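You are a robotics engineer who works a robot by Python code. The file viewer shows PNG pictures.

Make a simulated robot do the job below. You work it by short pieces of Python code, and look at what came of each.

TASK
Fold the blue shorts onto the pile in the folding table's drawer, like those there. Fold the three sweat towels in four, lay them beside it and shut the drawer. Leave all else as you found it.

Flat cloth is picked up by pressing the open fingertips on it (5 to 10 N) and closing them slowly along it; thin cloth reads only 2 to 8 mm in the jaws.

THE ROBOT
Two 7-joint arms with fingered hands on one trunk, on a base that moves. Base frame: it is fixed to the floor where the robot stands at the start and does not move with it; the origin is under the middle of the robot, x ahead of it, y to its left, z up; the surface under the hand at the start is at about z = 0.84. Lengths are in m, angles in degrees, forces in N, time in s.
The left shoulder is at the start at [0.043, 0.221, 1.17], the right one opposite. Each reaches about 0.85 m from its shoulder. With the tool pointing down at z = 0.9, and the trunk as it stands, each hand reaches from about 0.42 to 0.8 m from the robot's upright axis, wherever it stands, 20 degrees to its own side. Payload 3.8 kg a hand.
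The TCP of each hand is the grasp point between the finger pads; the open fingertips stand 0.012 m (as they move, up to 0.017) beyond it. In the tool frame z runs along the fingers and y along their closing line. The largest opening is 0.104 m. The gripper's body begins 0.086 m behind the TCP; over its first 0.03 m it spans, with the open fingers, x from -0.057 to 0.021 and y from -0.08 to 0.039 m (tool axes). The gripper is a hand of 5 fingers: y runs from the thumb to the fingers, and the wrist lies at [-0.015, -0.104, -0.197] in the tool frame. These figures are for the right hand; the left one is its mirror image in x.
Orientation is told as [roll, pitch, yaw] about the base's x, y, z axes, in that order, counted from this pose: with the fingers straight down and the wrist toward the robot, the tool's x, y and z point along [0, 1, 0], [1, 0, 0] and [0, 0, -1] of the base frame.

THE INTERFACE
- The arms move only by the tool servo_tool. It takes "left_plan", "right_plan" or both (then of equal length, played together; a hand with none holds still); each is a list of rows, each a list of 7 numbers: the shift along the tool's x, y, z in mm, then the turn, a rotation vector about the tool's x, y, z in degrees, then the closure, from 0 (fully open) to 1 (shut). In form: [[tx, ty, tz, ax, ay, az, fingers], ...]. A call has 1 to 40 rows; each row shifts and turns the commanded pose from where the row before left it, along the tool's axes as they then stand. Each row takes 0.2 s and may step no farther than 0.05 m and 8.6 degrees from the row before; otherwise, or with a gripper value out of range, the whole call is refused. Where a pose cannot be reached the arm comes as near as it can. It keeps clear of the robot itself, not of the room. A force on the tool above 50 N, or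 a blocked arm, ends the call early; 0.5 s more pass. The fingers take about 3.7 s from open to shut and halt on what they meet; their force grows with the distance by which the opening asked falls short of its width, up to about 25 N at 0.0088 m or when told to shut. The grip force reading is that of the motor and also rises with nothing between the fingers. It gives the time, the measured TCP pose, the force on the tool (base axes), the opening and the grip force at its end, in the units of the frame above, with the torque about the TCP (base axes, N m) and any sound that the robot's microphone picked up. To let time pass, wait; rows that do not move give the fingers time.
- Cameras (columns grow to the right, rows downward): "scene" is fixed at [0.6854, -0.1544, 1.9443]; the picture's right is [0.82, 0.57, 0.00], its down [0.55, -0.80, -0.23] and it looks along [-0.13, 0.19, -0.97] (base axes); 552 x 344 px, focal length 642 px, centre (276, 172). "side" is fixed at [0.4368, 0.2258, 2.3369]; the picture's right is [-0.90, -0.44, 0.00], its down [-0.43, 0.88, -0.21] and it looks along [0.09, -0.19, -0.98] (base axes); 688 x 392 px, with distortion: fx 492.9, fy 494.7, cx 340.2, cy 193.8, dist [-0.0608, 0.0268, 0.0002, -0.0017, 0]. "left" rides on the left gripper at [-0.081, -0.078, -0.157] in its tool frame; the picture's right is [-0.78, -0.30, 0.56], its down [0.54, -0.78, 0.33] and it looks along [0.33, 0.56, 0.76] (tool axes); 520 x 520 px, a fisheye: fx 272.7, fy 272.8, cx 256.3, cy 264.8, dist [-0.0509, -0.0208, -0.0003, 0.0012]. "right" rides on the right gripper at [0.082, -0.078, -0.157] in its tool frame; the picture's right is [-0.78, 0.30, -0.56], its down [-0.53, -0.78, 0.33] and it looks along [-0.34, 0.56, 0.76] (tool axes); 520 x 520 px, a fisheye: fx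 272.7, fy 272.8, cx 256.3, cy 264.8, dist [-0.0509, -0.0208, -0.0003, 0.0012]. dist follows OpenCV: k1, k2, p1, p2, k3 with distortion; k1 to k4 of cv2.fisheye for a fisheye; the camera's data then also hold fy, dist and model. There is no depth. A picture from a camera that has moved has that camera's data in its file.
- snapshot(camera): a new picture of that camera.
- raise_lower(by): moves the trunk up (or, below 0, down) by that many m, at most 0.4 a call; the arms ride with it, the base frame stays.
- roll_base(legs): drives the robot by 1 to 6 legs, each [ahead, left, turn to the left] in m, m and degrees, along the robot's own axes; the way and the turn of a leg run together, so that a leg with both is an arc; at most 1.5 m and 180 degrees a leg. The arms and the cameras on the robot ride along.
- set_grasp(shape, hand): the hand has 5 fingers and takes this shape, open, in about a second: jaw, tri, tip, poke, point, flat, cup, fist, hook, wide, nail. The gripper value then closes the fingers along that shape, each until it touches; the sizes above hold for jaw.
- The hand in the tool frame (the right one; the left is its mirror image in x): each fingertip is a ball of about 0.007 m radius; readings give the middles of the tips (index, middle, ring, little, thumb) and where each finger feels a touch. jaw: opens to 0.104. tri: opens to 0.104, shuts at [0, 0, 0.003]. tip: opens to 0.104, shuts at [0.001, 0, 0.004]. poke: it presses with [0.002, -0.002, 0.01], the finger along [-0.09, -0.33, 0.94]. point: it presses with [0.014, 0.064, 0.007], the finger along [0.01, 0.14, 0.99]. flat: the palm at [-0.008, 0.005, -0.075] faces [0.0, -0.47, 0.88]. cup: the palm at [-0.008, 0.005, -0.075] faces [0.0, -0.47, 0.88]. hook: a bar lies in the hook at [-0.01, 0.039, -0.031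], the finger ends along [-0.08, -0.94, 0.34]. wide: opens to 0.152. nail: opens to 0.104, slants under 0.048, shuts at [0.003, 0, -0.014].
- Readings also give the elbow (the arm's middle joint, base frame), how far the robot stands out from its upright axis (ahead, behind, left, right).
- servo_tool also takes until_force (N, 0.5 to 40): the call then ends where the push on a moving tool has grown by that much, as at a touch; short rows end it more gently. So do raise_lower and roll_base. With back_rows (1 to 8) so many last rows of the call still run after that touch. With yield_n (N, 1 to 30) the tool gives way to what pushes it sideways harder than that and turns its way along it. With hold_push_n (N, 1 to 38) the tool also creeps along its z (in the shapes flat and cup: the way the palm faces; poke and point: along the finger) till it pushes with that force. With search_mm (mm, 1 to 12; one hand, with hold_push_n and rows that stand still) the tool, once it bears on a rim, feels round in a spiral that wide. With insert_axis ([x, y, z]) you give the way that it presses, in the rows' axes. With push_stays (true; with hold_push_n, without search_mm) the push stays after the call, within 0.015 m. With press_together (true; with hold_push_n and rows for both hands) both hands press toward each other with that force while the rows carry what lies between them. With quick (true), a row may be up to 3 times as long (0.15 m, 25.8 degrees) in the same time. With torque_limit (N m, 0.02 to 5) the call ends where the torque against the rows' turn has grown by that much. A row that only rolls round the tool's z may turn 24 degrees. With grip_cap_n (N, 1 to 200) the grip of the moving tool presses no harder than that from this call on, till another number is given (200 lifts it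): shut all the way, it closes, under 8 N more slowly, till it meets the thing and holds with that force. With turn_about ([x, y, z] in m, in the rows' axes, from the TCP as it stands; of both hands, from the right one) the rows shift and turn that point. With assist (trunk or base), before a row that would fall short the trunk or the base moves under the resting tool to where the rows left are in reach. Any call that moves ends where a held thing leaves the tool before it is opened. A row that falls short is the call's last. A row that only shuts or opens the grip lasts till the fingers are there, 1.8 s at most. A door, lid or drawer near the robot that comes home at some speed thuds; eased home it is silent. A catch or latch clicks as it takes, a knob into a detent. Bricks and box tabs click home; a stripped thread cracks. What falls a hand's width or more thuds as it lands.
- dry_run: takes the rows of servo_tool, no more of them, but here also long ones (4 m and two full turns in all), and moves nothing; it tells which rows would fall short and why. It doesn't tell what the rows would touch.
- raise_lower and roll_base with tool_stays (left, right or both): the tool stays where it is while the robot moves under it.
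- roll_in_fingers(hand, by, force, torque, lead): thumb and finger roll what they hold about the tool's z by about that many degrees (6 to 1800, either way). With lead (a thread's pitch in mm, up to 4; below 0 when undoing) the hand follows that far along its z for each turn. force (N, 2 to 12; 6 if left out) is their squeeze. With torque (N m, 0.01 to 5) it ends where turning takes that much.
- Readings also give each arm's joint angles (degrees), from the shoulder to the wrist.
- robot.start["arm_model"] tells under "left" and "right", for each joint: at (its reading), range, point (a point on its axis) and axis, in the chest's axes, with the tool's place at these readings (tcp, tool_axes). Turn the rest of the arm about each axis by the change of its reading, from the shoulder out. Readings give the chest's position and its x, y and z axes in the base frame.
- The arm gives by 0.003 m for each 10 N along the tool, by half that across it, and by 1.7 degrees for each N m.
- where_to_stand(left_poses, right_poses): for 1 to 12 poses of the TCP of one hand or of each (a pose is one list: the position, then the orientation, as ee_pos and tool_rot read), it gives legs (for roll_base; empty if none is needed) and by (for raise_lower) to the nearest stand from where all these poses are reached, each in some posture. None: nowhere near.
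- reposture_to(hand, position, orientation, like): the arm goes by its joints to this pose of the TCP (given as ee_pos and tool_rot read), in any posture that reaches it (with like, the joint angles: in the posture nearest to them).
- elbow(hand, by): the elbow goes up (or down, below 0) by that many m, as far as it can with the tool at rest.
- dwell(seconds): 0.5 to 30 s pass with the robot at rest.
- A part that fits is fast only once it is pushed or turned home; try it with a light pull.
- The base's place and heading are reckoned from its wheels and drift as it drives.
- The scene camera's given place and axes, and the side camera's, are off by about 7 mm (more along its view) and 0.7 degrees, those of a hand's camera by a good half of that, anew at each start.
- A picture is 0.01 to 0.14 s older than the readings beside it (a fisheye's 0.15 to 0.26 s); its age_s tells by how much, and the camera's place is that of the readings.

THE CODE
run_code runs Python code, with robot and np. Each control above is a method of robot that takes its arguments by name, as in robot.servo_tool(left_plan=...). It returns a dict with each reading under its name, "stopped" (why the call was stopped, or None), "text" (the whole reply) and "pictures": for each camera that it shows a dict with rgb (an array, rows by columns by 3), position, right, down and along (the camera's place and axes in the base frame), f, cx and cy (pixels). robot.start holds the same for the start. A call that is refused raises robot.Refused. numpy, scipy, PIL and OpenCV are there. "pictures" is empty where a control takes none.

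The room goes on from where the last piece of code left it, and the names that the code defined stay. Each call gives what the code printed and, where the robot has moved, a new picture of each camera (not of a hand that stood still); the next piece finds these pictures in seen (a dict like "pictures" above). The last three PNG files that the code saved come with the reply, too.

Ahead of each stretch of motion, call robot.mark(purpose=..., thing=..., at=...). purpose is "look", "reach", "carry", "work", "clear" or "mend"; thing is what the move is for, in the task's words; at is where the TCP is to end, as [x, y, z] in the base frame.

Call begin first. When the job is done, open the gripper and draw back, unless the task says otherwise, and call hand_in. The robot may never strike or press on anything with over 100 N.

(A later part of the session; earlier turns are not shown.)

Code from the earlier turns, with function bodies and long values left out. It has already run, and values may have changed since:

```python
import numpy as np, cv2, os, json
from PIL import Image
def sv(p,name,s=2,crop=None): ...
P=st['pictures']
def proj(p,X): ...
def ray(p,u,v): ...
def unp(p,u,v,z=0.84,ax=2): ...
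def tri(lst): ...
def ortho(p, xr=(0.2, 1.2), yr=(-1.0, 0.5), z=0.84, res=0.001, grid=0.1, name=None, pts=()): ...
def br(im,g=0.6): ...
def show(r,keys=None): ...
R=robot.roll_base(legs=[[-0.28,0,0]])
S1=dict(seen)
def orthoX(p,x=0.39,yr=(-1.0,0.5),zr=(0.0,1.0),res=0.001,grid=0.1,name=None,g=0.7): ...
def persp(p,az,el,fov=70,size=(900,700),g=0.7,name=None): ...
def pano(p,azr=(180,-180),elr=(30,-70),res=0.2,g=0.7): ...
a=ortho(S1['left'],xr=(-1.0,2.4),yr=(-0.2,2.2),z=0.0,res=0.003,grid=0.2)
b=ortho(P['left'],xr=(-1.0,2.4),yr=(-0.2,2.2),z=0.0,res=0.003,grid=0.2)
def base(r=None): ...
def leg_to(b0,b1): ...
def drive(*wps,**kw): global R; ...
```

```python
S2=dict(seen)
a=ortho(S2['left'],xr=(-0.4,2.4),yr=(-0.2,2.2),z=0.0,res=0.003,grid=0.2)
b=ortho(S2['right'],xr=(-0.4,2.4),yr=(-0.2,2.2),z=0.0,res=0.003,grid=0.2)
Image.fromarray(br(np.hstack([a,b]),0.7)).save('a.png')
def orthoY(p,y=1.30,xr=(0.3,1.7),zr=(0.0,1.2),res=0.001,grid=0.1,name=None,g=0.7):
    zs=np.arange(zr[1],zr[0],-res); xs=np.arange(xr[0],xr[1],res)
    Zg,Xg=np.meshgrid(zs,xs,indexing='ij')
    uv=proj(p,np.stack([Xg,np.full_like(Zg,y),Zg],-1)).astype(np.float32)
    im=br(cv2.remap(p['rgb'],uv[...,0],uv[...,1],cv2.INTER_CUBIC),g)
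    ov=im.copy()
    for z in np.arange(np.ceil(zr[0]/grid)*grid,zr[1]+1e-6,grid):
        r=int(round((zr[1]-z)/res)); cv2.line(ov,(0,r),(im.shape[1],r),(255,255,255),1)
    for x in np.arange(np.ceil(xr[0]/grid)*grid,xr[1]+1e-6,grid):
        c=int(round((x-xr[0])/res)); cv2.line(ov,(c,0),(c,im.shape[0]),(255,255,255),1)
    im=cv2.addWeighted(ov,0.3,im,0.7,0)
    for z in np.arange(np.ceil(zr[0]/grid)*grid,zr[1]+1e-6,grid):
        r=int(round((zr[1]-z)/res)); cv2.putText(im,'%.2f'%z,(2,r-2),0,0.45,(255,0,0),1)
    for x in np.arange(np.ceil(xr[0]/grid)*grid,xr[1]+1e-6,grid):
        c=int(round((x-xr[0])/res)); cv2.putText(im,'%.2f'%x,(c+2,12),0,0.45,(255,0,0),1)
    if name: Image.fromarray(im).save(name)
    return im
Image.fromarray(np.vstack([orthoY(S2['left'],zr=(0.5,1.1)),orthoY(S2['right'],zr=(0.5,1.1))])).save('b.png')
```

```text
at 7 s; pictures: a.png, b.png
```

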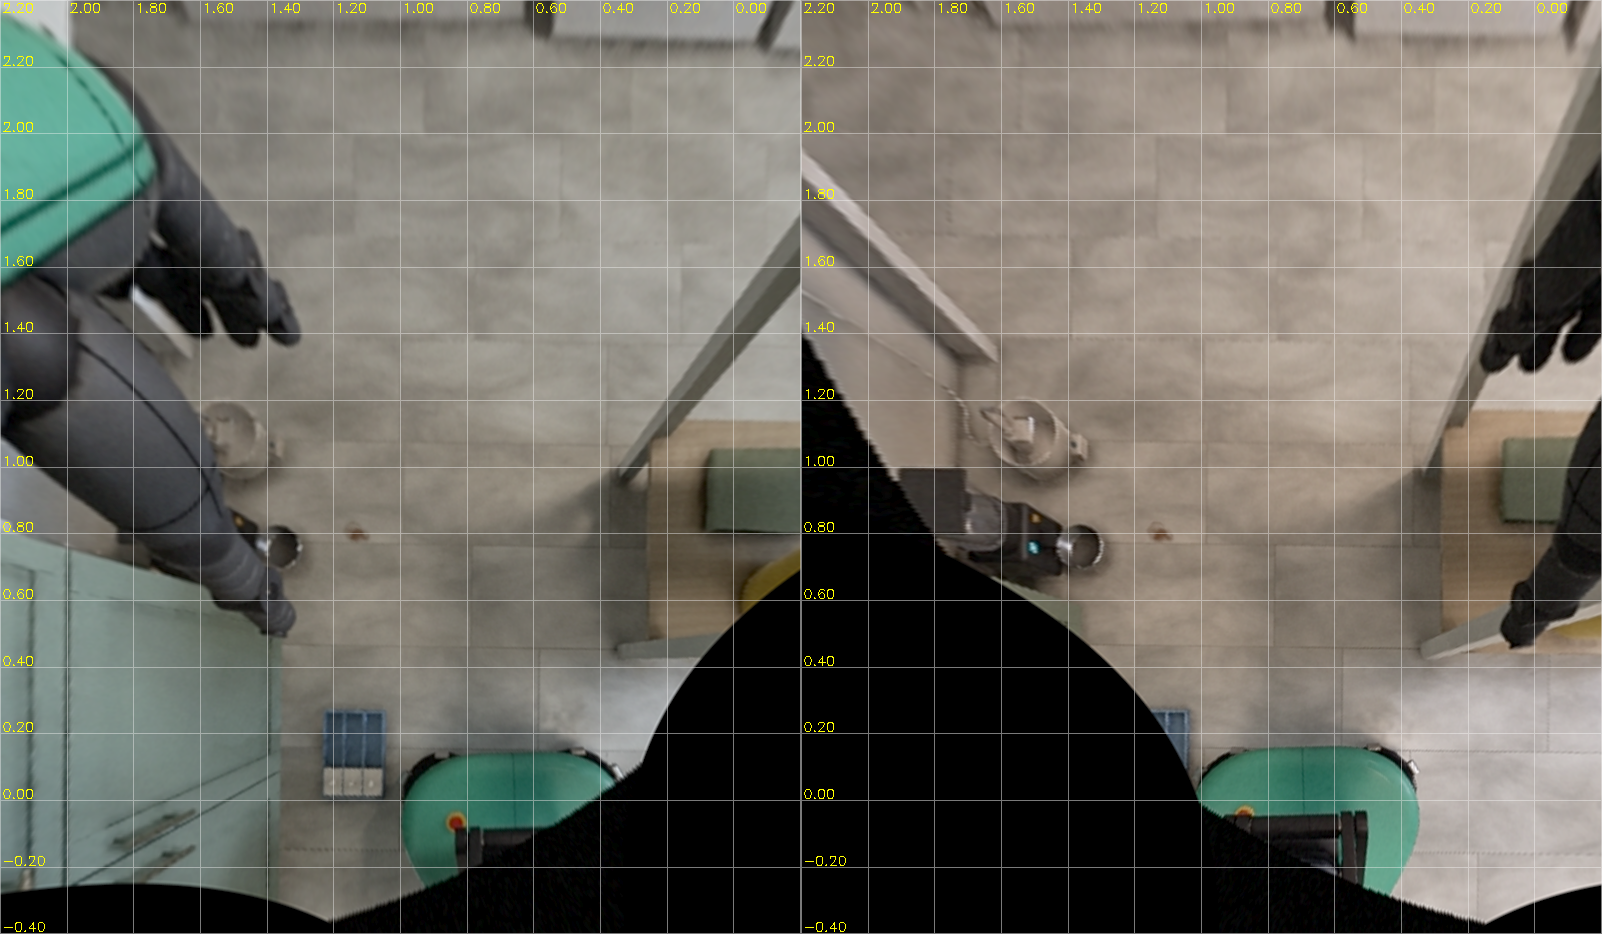

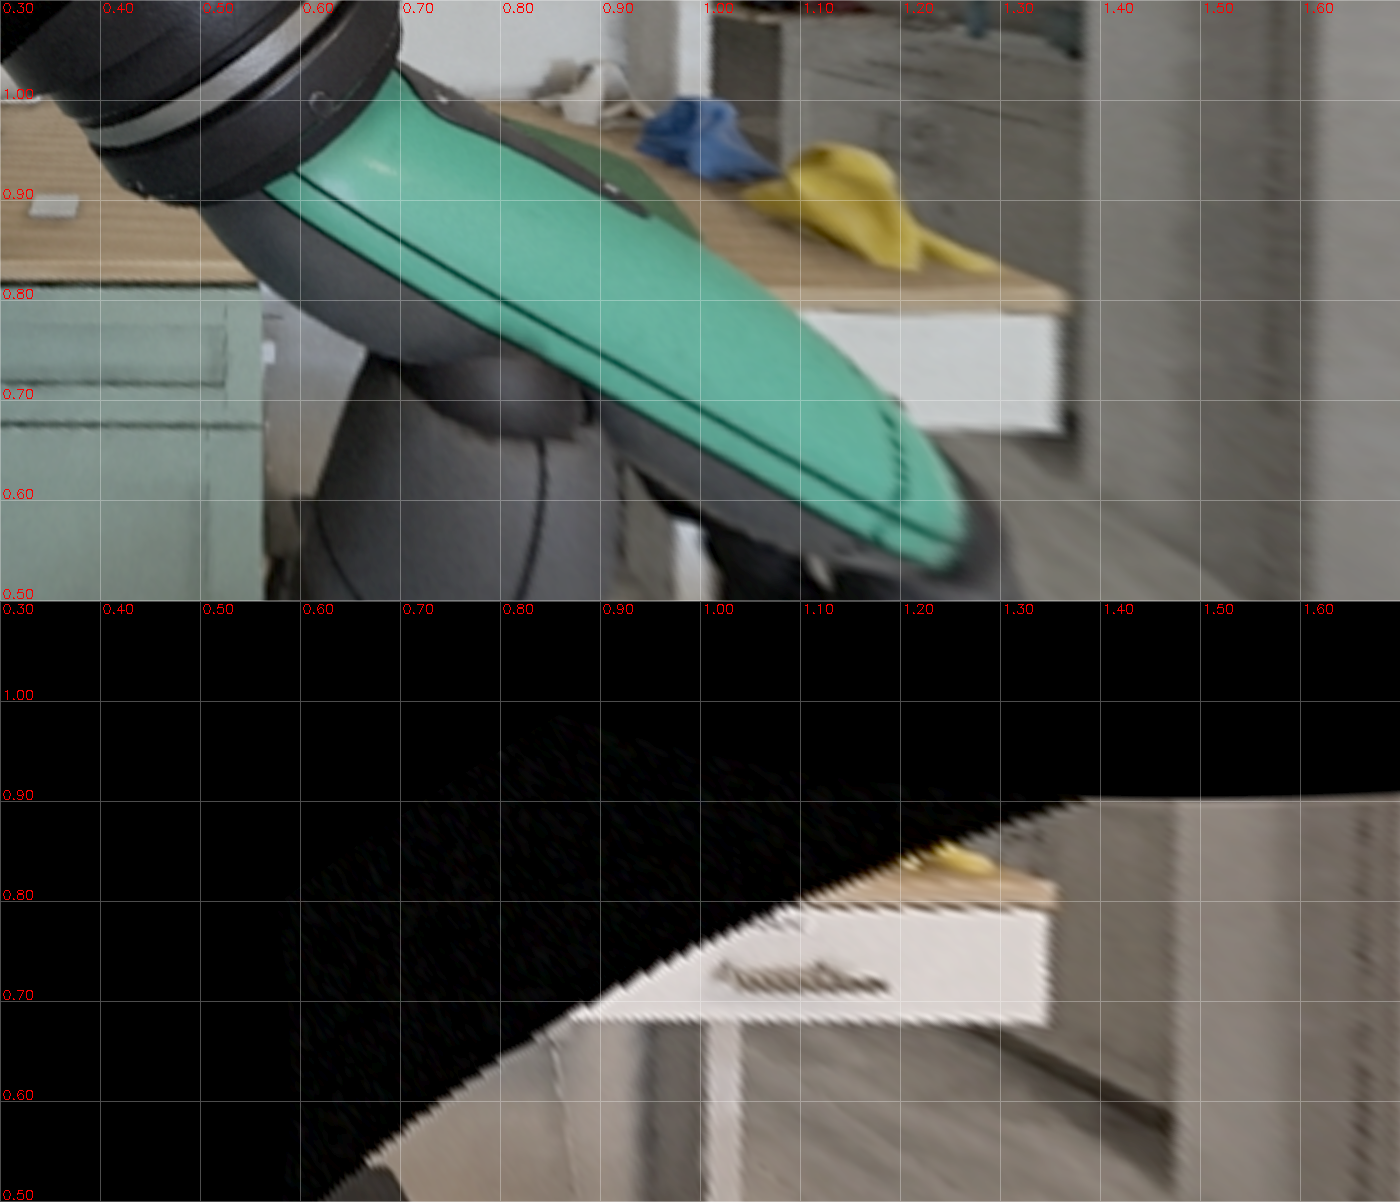

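```python
robot.mark(purpose='reach',thing="folding table's drawer",at=[1.2,1.2,0.986])
drive((0.55,0.70,1),(0.74,0.76,27),(0.91,0.78,58),(1.04,0.75,90));
```

```text
legs [[0.59, 0.02, -0.6], [0.201, 0.012, 26.0], [0.141, -0.101, 31.0], [0.007, -0.135, 32.0]]
left pos [0.9085, 1.2936, 1.035] rot [0.3, 0.2, 89.0] F [0.0, 0.0, 0.0] w 0.1037 g 0.0 q [65.7, 42.2, -42.7, 112.8, 45.8, -98.0, 46.8] el [0.665, 1.017, 1.071]
right pos [1.2224, 1.2091, 0.9861] rot [0.0, -0.2, 89.1] F [-0.1, 0.0, 0.0] w 0.1037 g 0.2 q [53.8, 49.8, -42.5, 131.3, 42.7, -97.5, 56.9] el [1.4979, 0.9559, 1.048]
t 17.0 base [1.063, 0.7562, 89.1] chest [1.0621, 0.761, 1.175] trunk [-0.247, 0.21] out [0.61, 0.36, 0.48, 0.5] STOP None
at 17 s; pictures: scene, right, left, side
```

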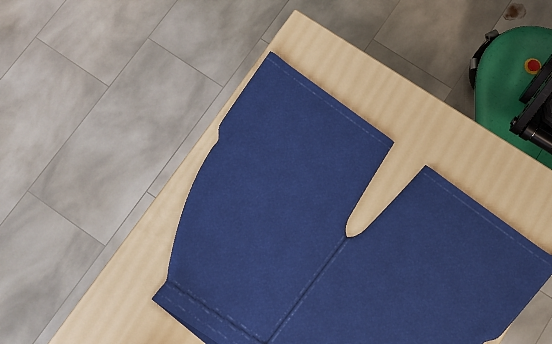

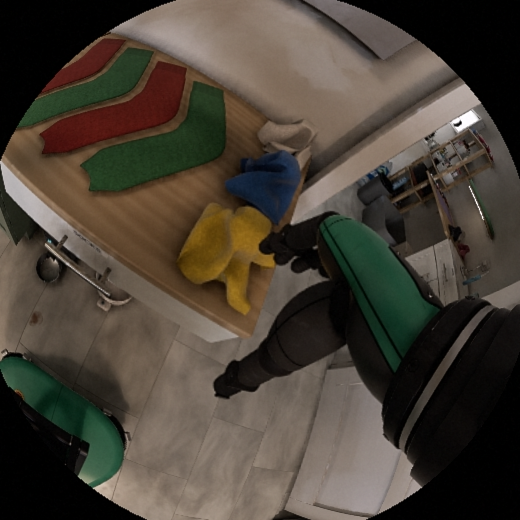

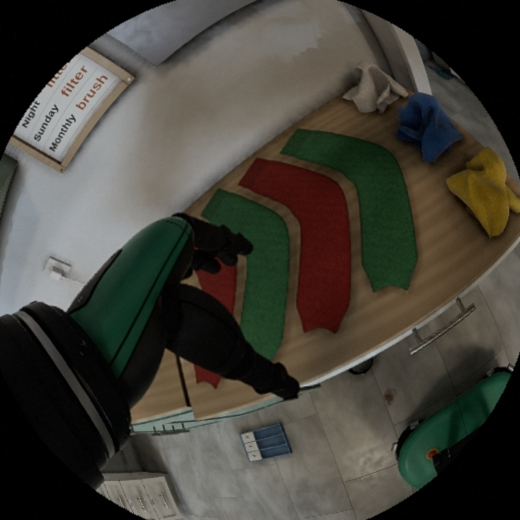

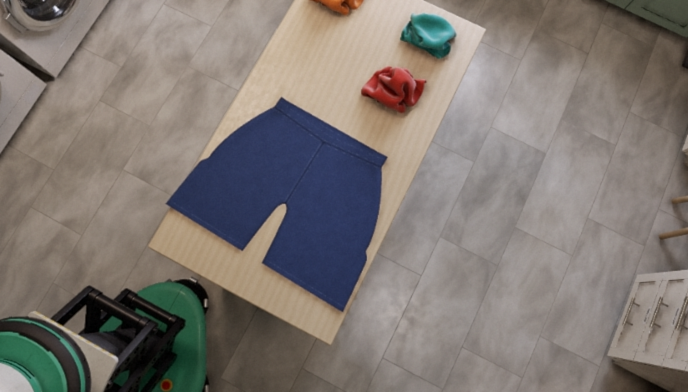

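```python
S3=dict(seen)
sv(br(S3['right']['rgb'],0.6),'a.png',7,(0,170,260,360))
sv(br(S3['left']['rgb'],0.6),'b.png',8,(350,220,520,390))
a=ortho(S3['left'],xr=(0.5,1.5),yr=(1.1,1.9),z=0.82,res=0.001,grid=0.1)
b=ortho(S3['right'],xr=(0.5,1.5),yr=(1.1,1.9),z=0.82,res=0.001,grid=0.1)
Image.fromarray(br(np.hstack([a,b]),0.6)).save('c.png')
```

```text
at 17 s; pictures: a.png, b.png, c.png
```

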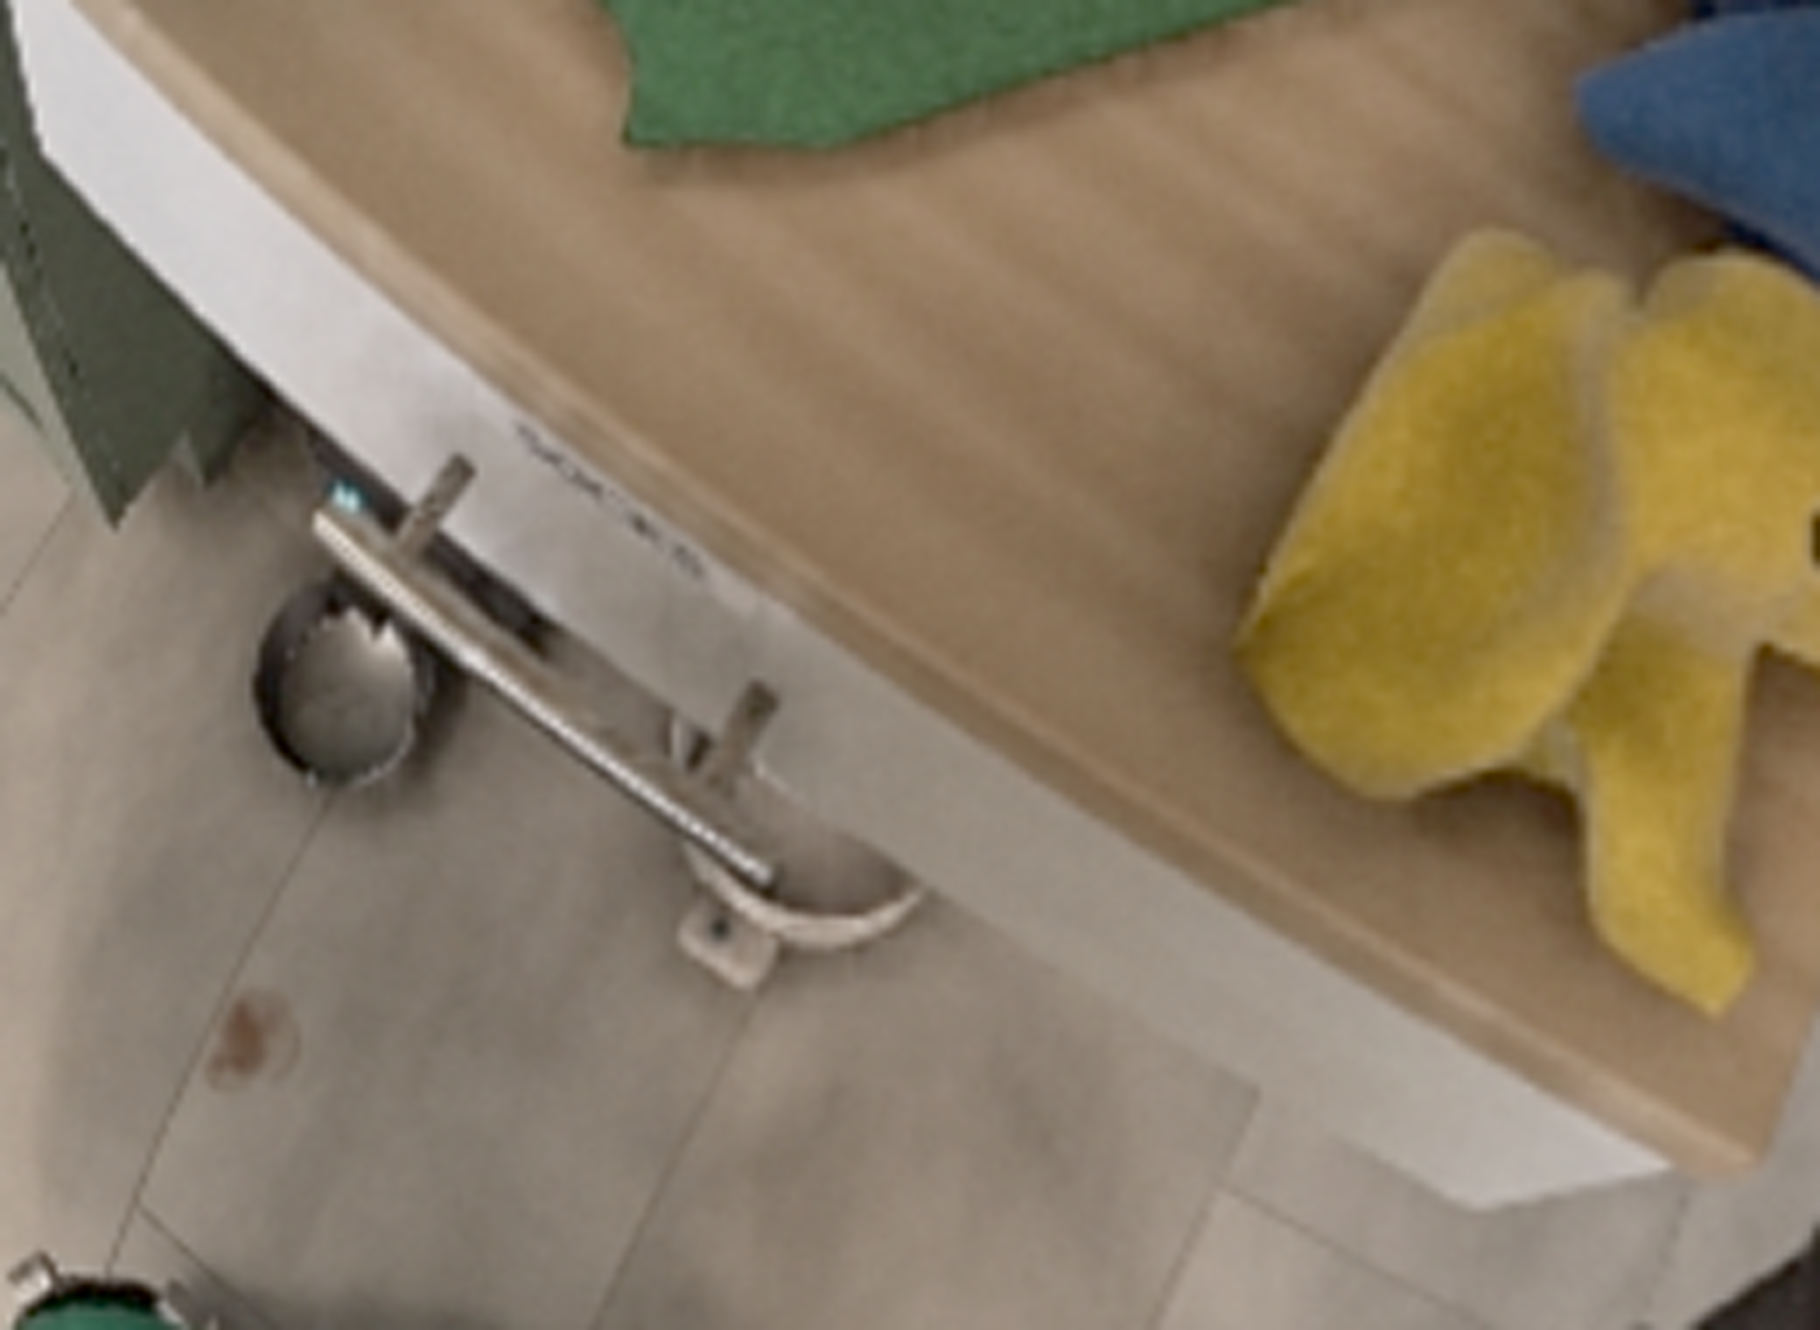

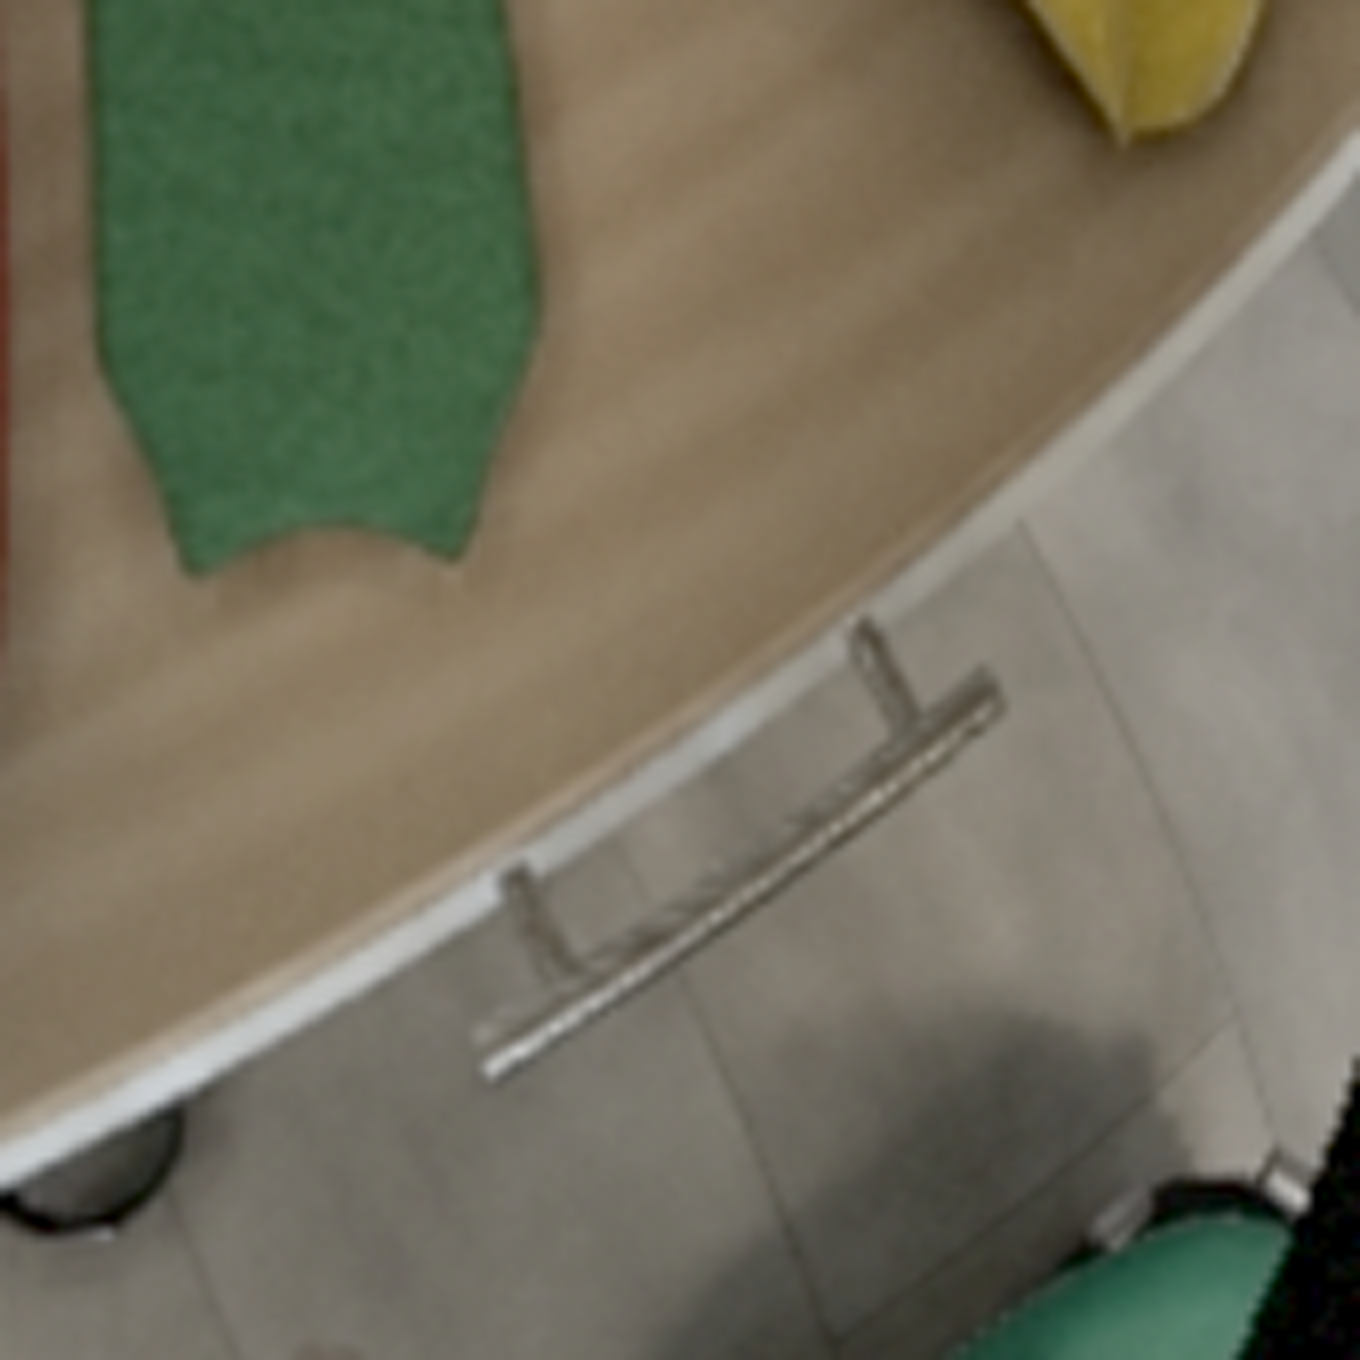

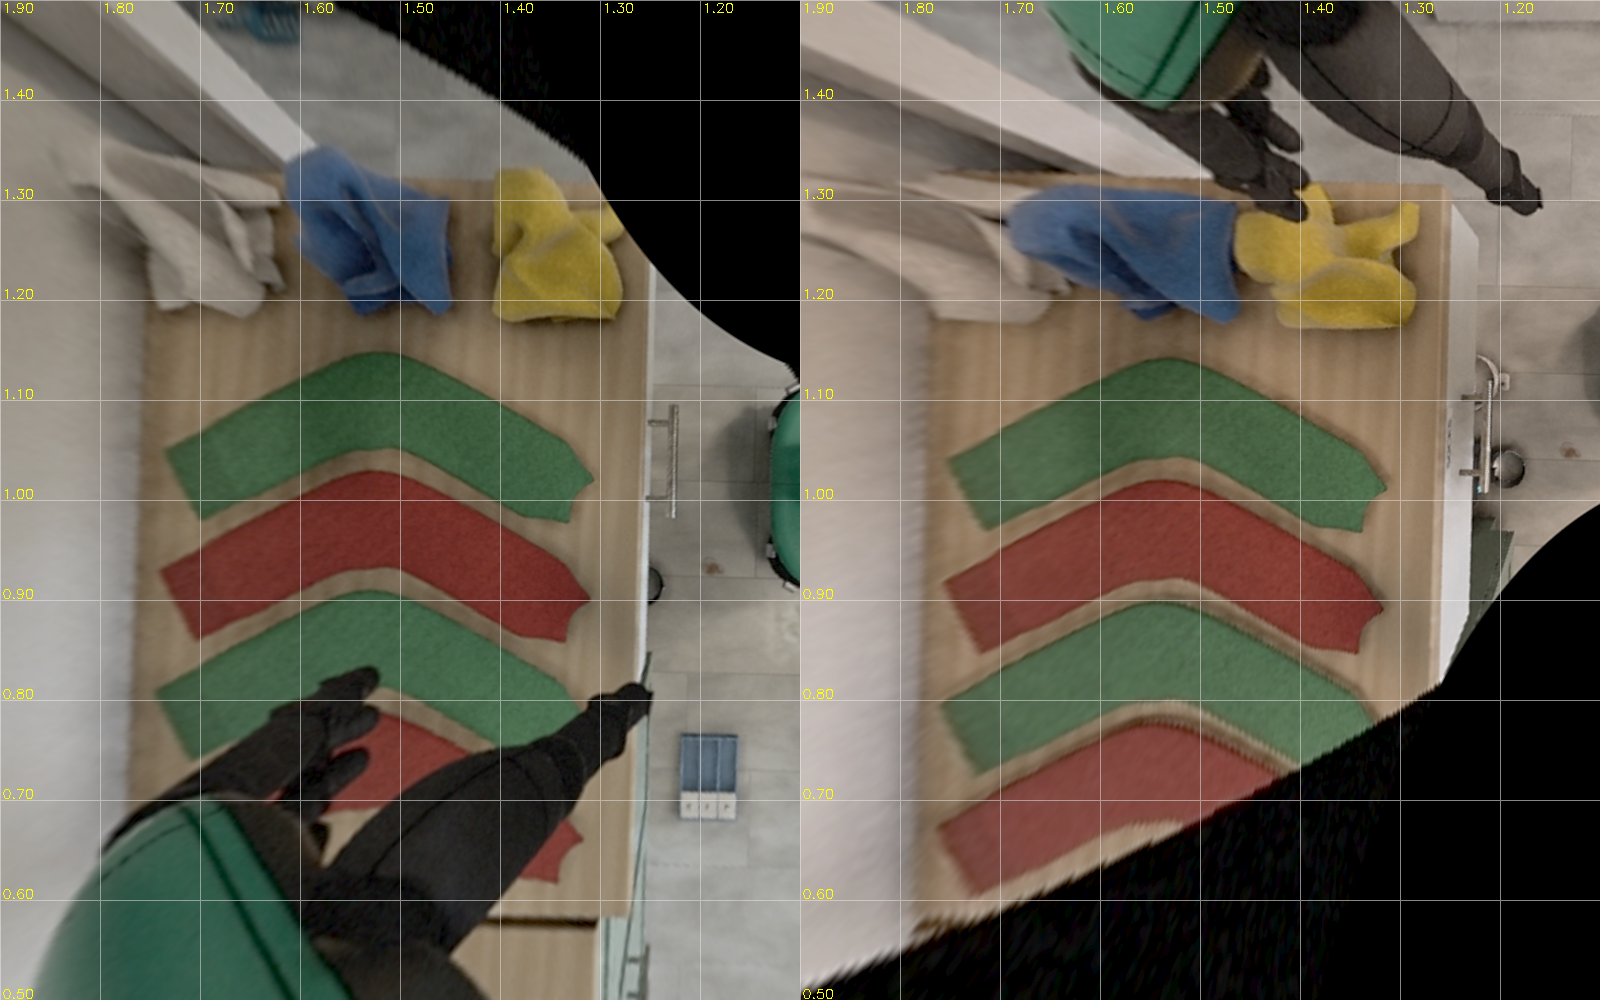

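```python
hl=tri([(S3['right'],325/7,170+510/7),(S3['left'],350+485/8,220+1055/8)])
hr=tri([(S3['right'],778/7,170+865/7),(S3['left'],350+992/8,220+690/8)])
pl=tri([(S3['right'],462/7,170+462/7),(S3['left'],350+512/8,220+872/8)])
pr=tri([(S3['right'],765/7,170+692/7),(S3['left'],350+862/8,220+625/8)])
print(hl,hr,pl,pr)
ims=[robot.snapshot(camera='right') for _ in range(1)]
print(ims[0].keys())
orthoY(S3['right'],y=1.265,xr=(0.9,1.2),zr=(0.66,0.85),res=0.00025,grid=0.1,name='a.png');
orthoY(S2['right'],y=1.27,xr=(0.85,1.25),zr=(0.66,0.85),res=0.0004,grid=0.1,name='b.png');
orthoY(S1['left'],y=1.27,xr=(0.85,1.25),zr=(0.66,0.85),res=0.0004,grid=0.1,name='c.png');
```

```text
(array([0.98399375, 1.23191638, 0.75846182]), [0.7496432273082175, 0.8348837957470098]) (array([1.11588073, 1.22913154, 0.75029136]), [1.1325690812584028, 1.1136245758728596]) (array([1.00533219, 1.2610353 , 0.75571358]), [0.7547107145264063, 0.8135795860902114]) (array([1.09521977, 1.25817666, 0.75629156]), [0.9399852748028016, 0.9333894044953971])
dict_keys(['stopped', 'text', 'taken', 'pictures'])
at 17 s; pictures: a.png, b.png, c.png
```

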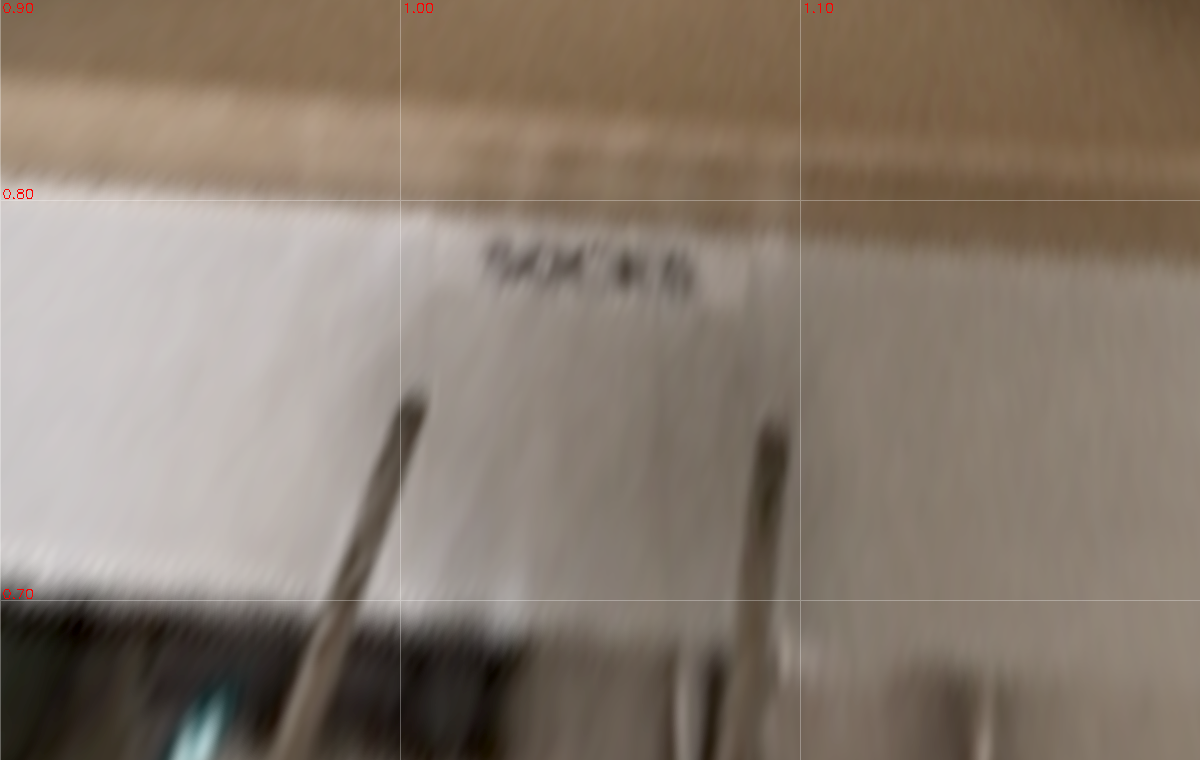

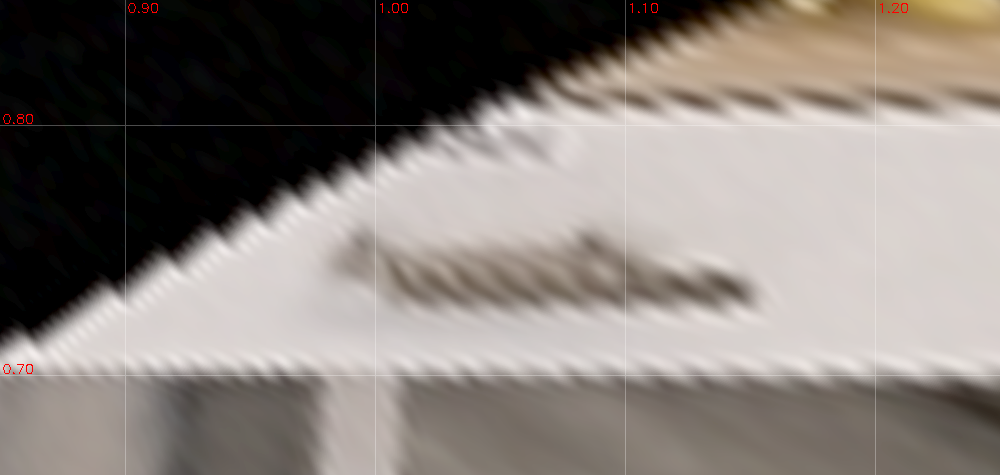

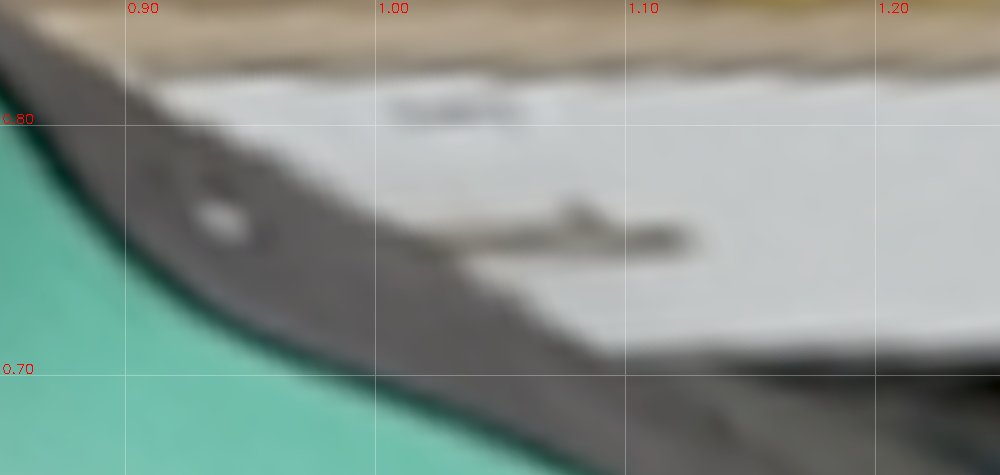

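```python
Image.fromarray(np.vstack([pano(S3['left'],(240,30),(20,-65),0.12,0.55),pano(S3['right'],(150,-60),(20,-65),0.12,0.55)])).save('a.png')
Image.fromarray(np.vstack([pano(S2['left'],(150,-60),(20,-65),0.12,0.55),pano(S2['right'],(60,-150),(20,-65),0.12,0.55)])).save('b.png')
sv(br(S3['side']['rgb'],0.7),'c.png',2.5)
```

```text
at 17 s; pictures: a.png, b.png, c.png
```

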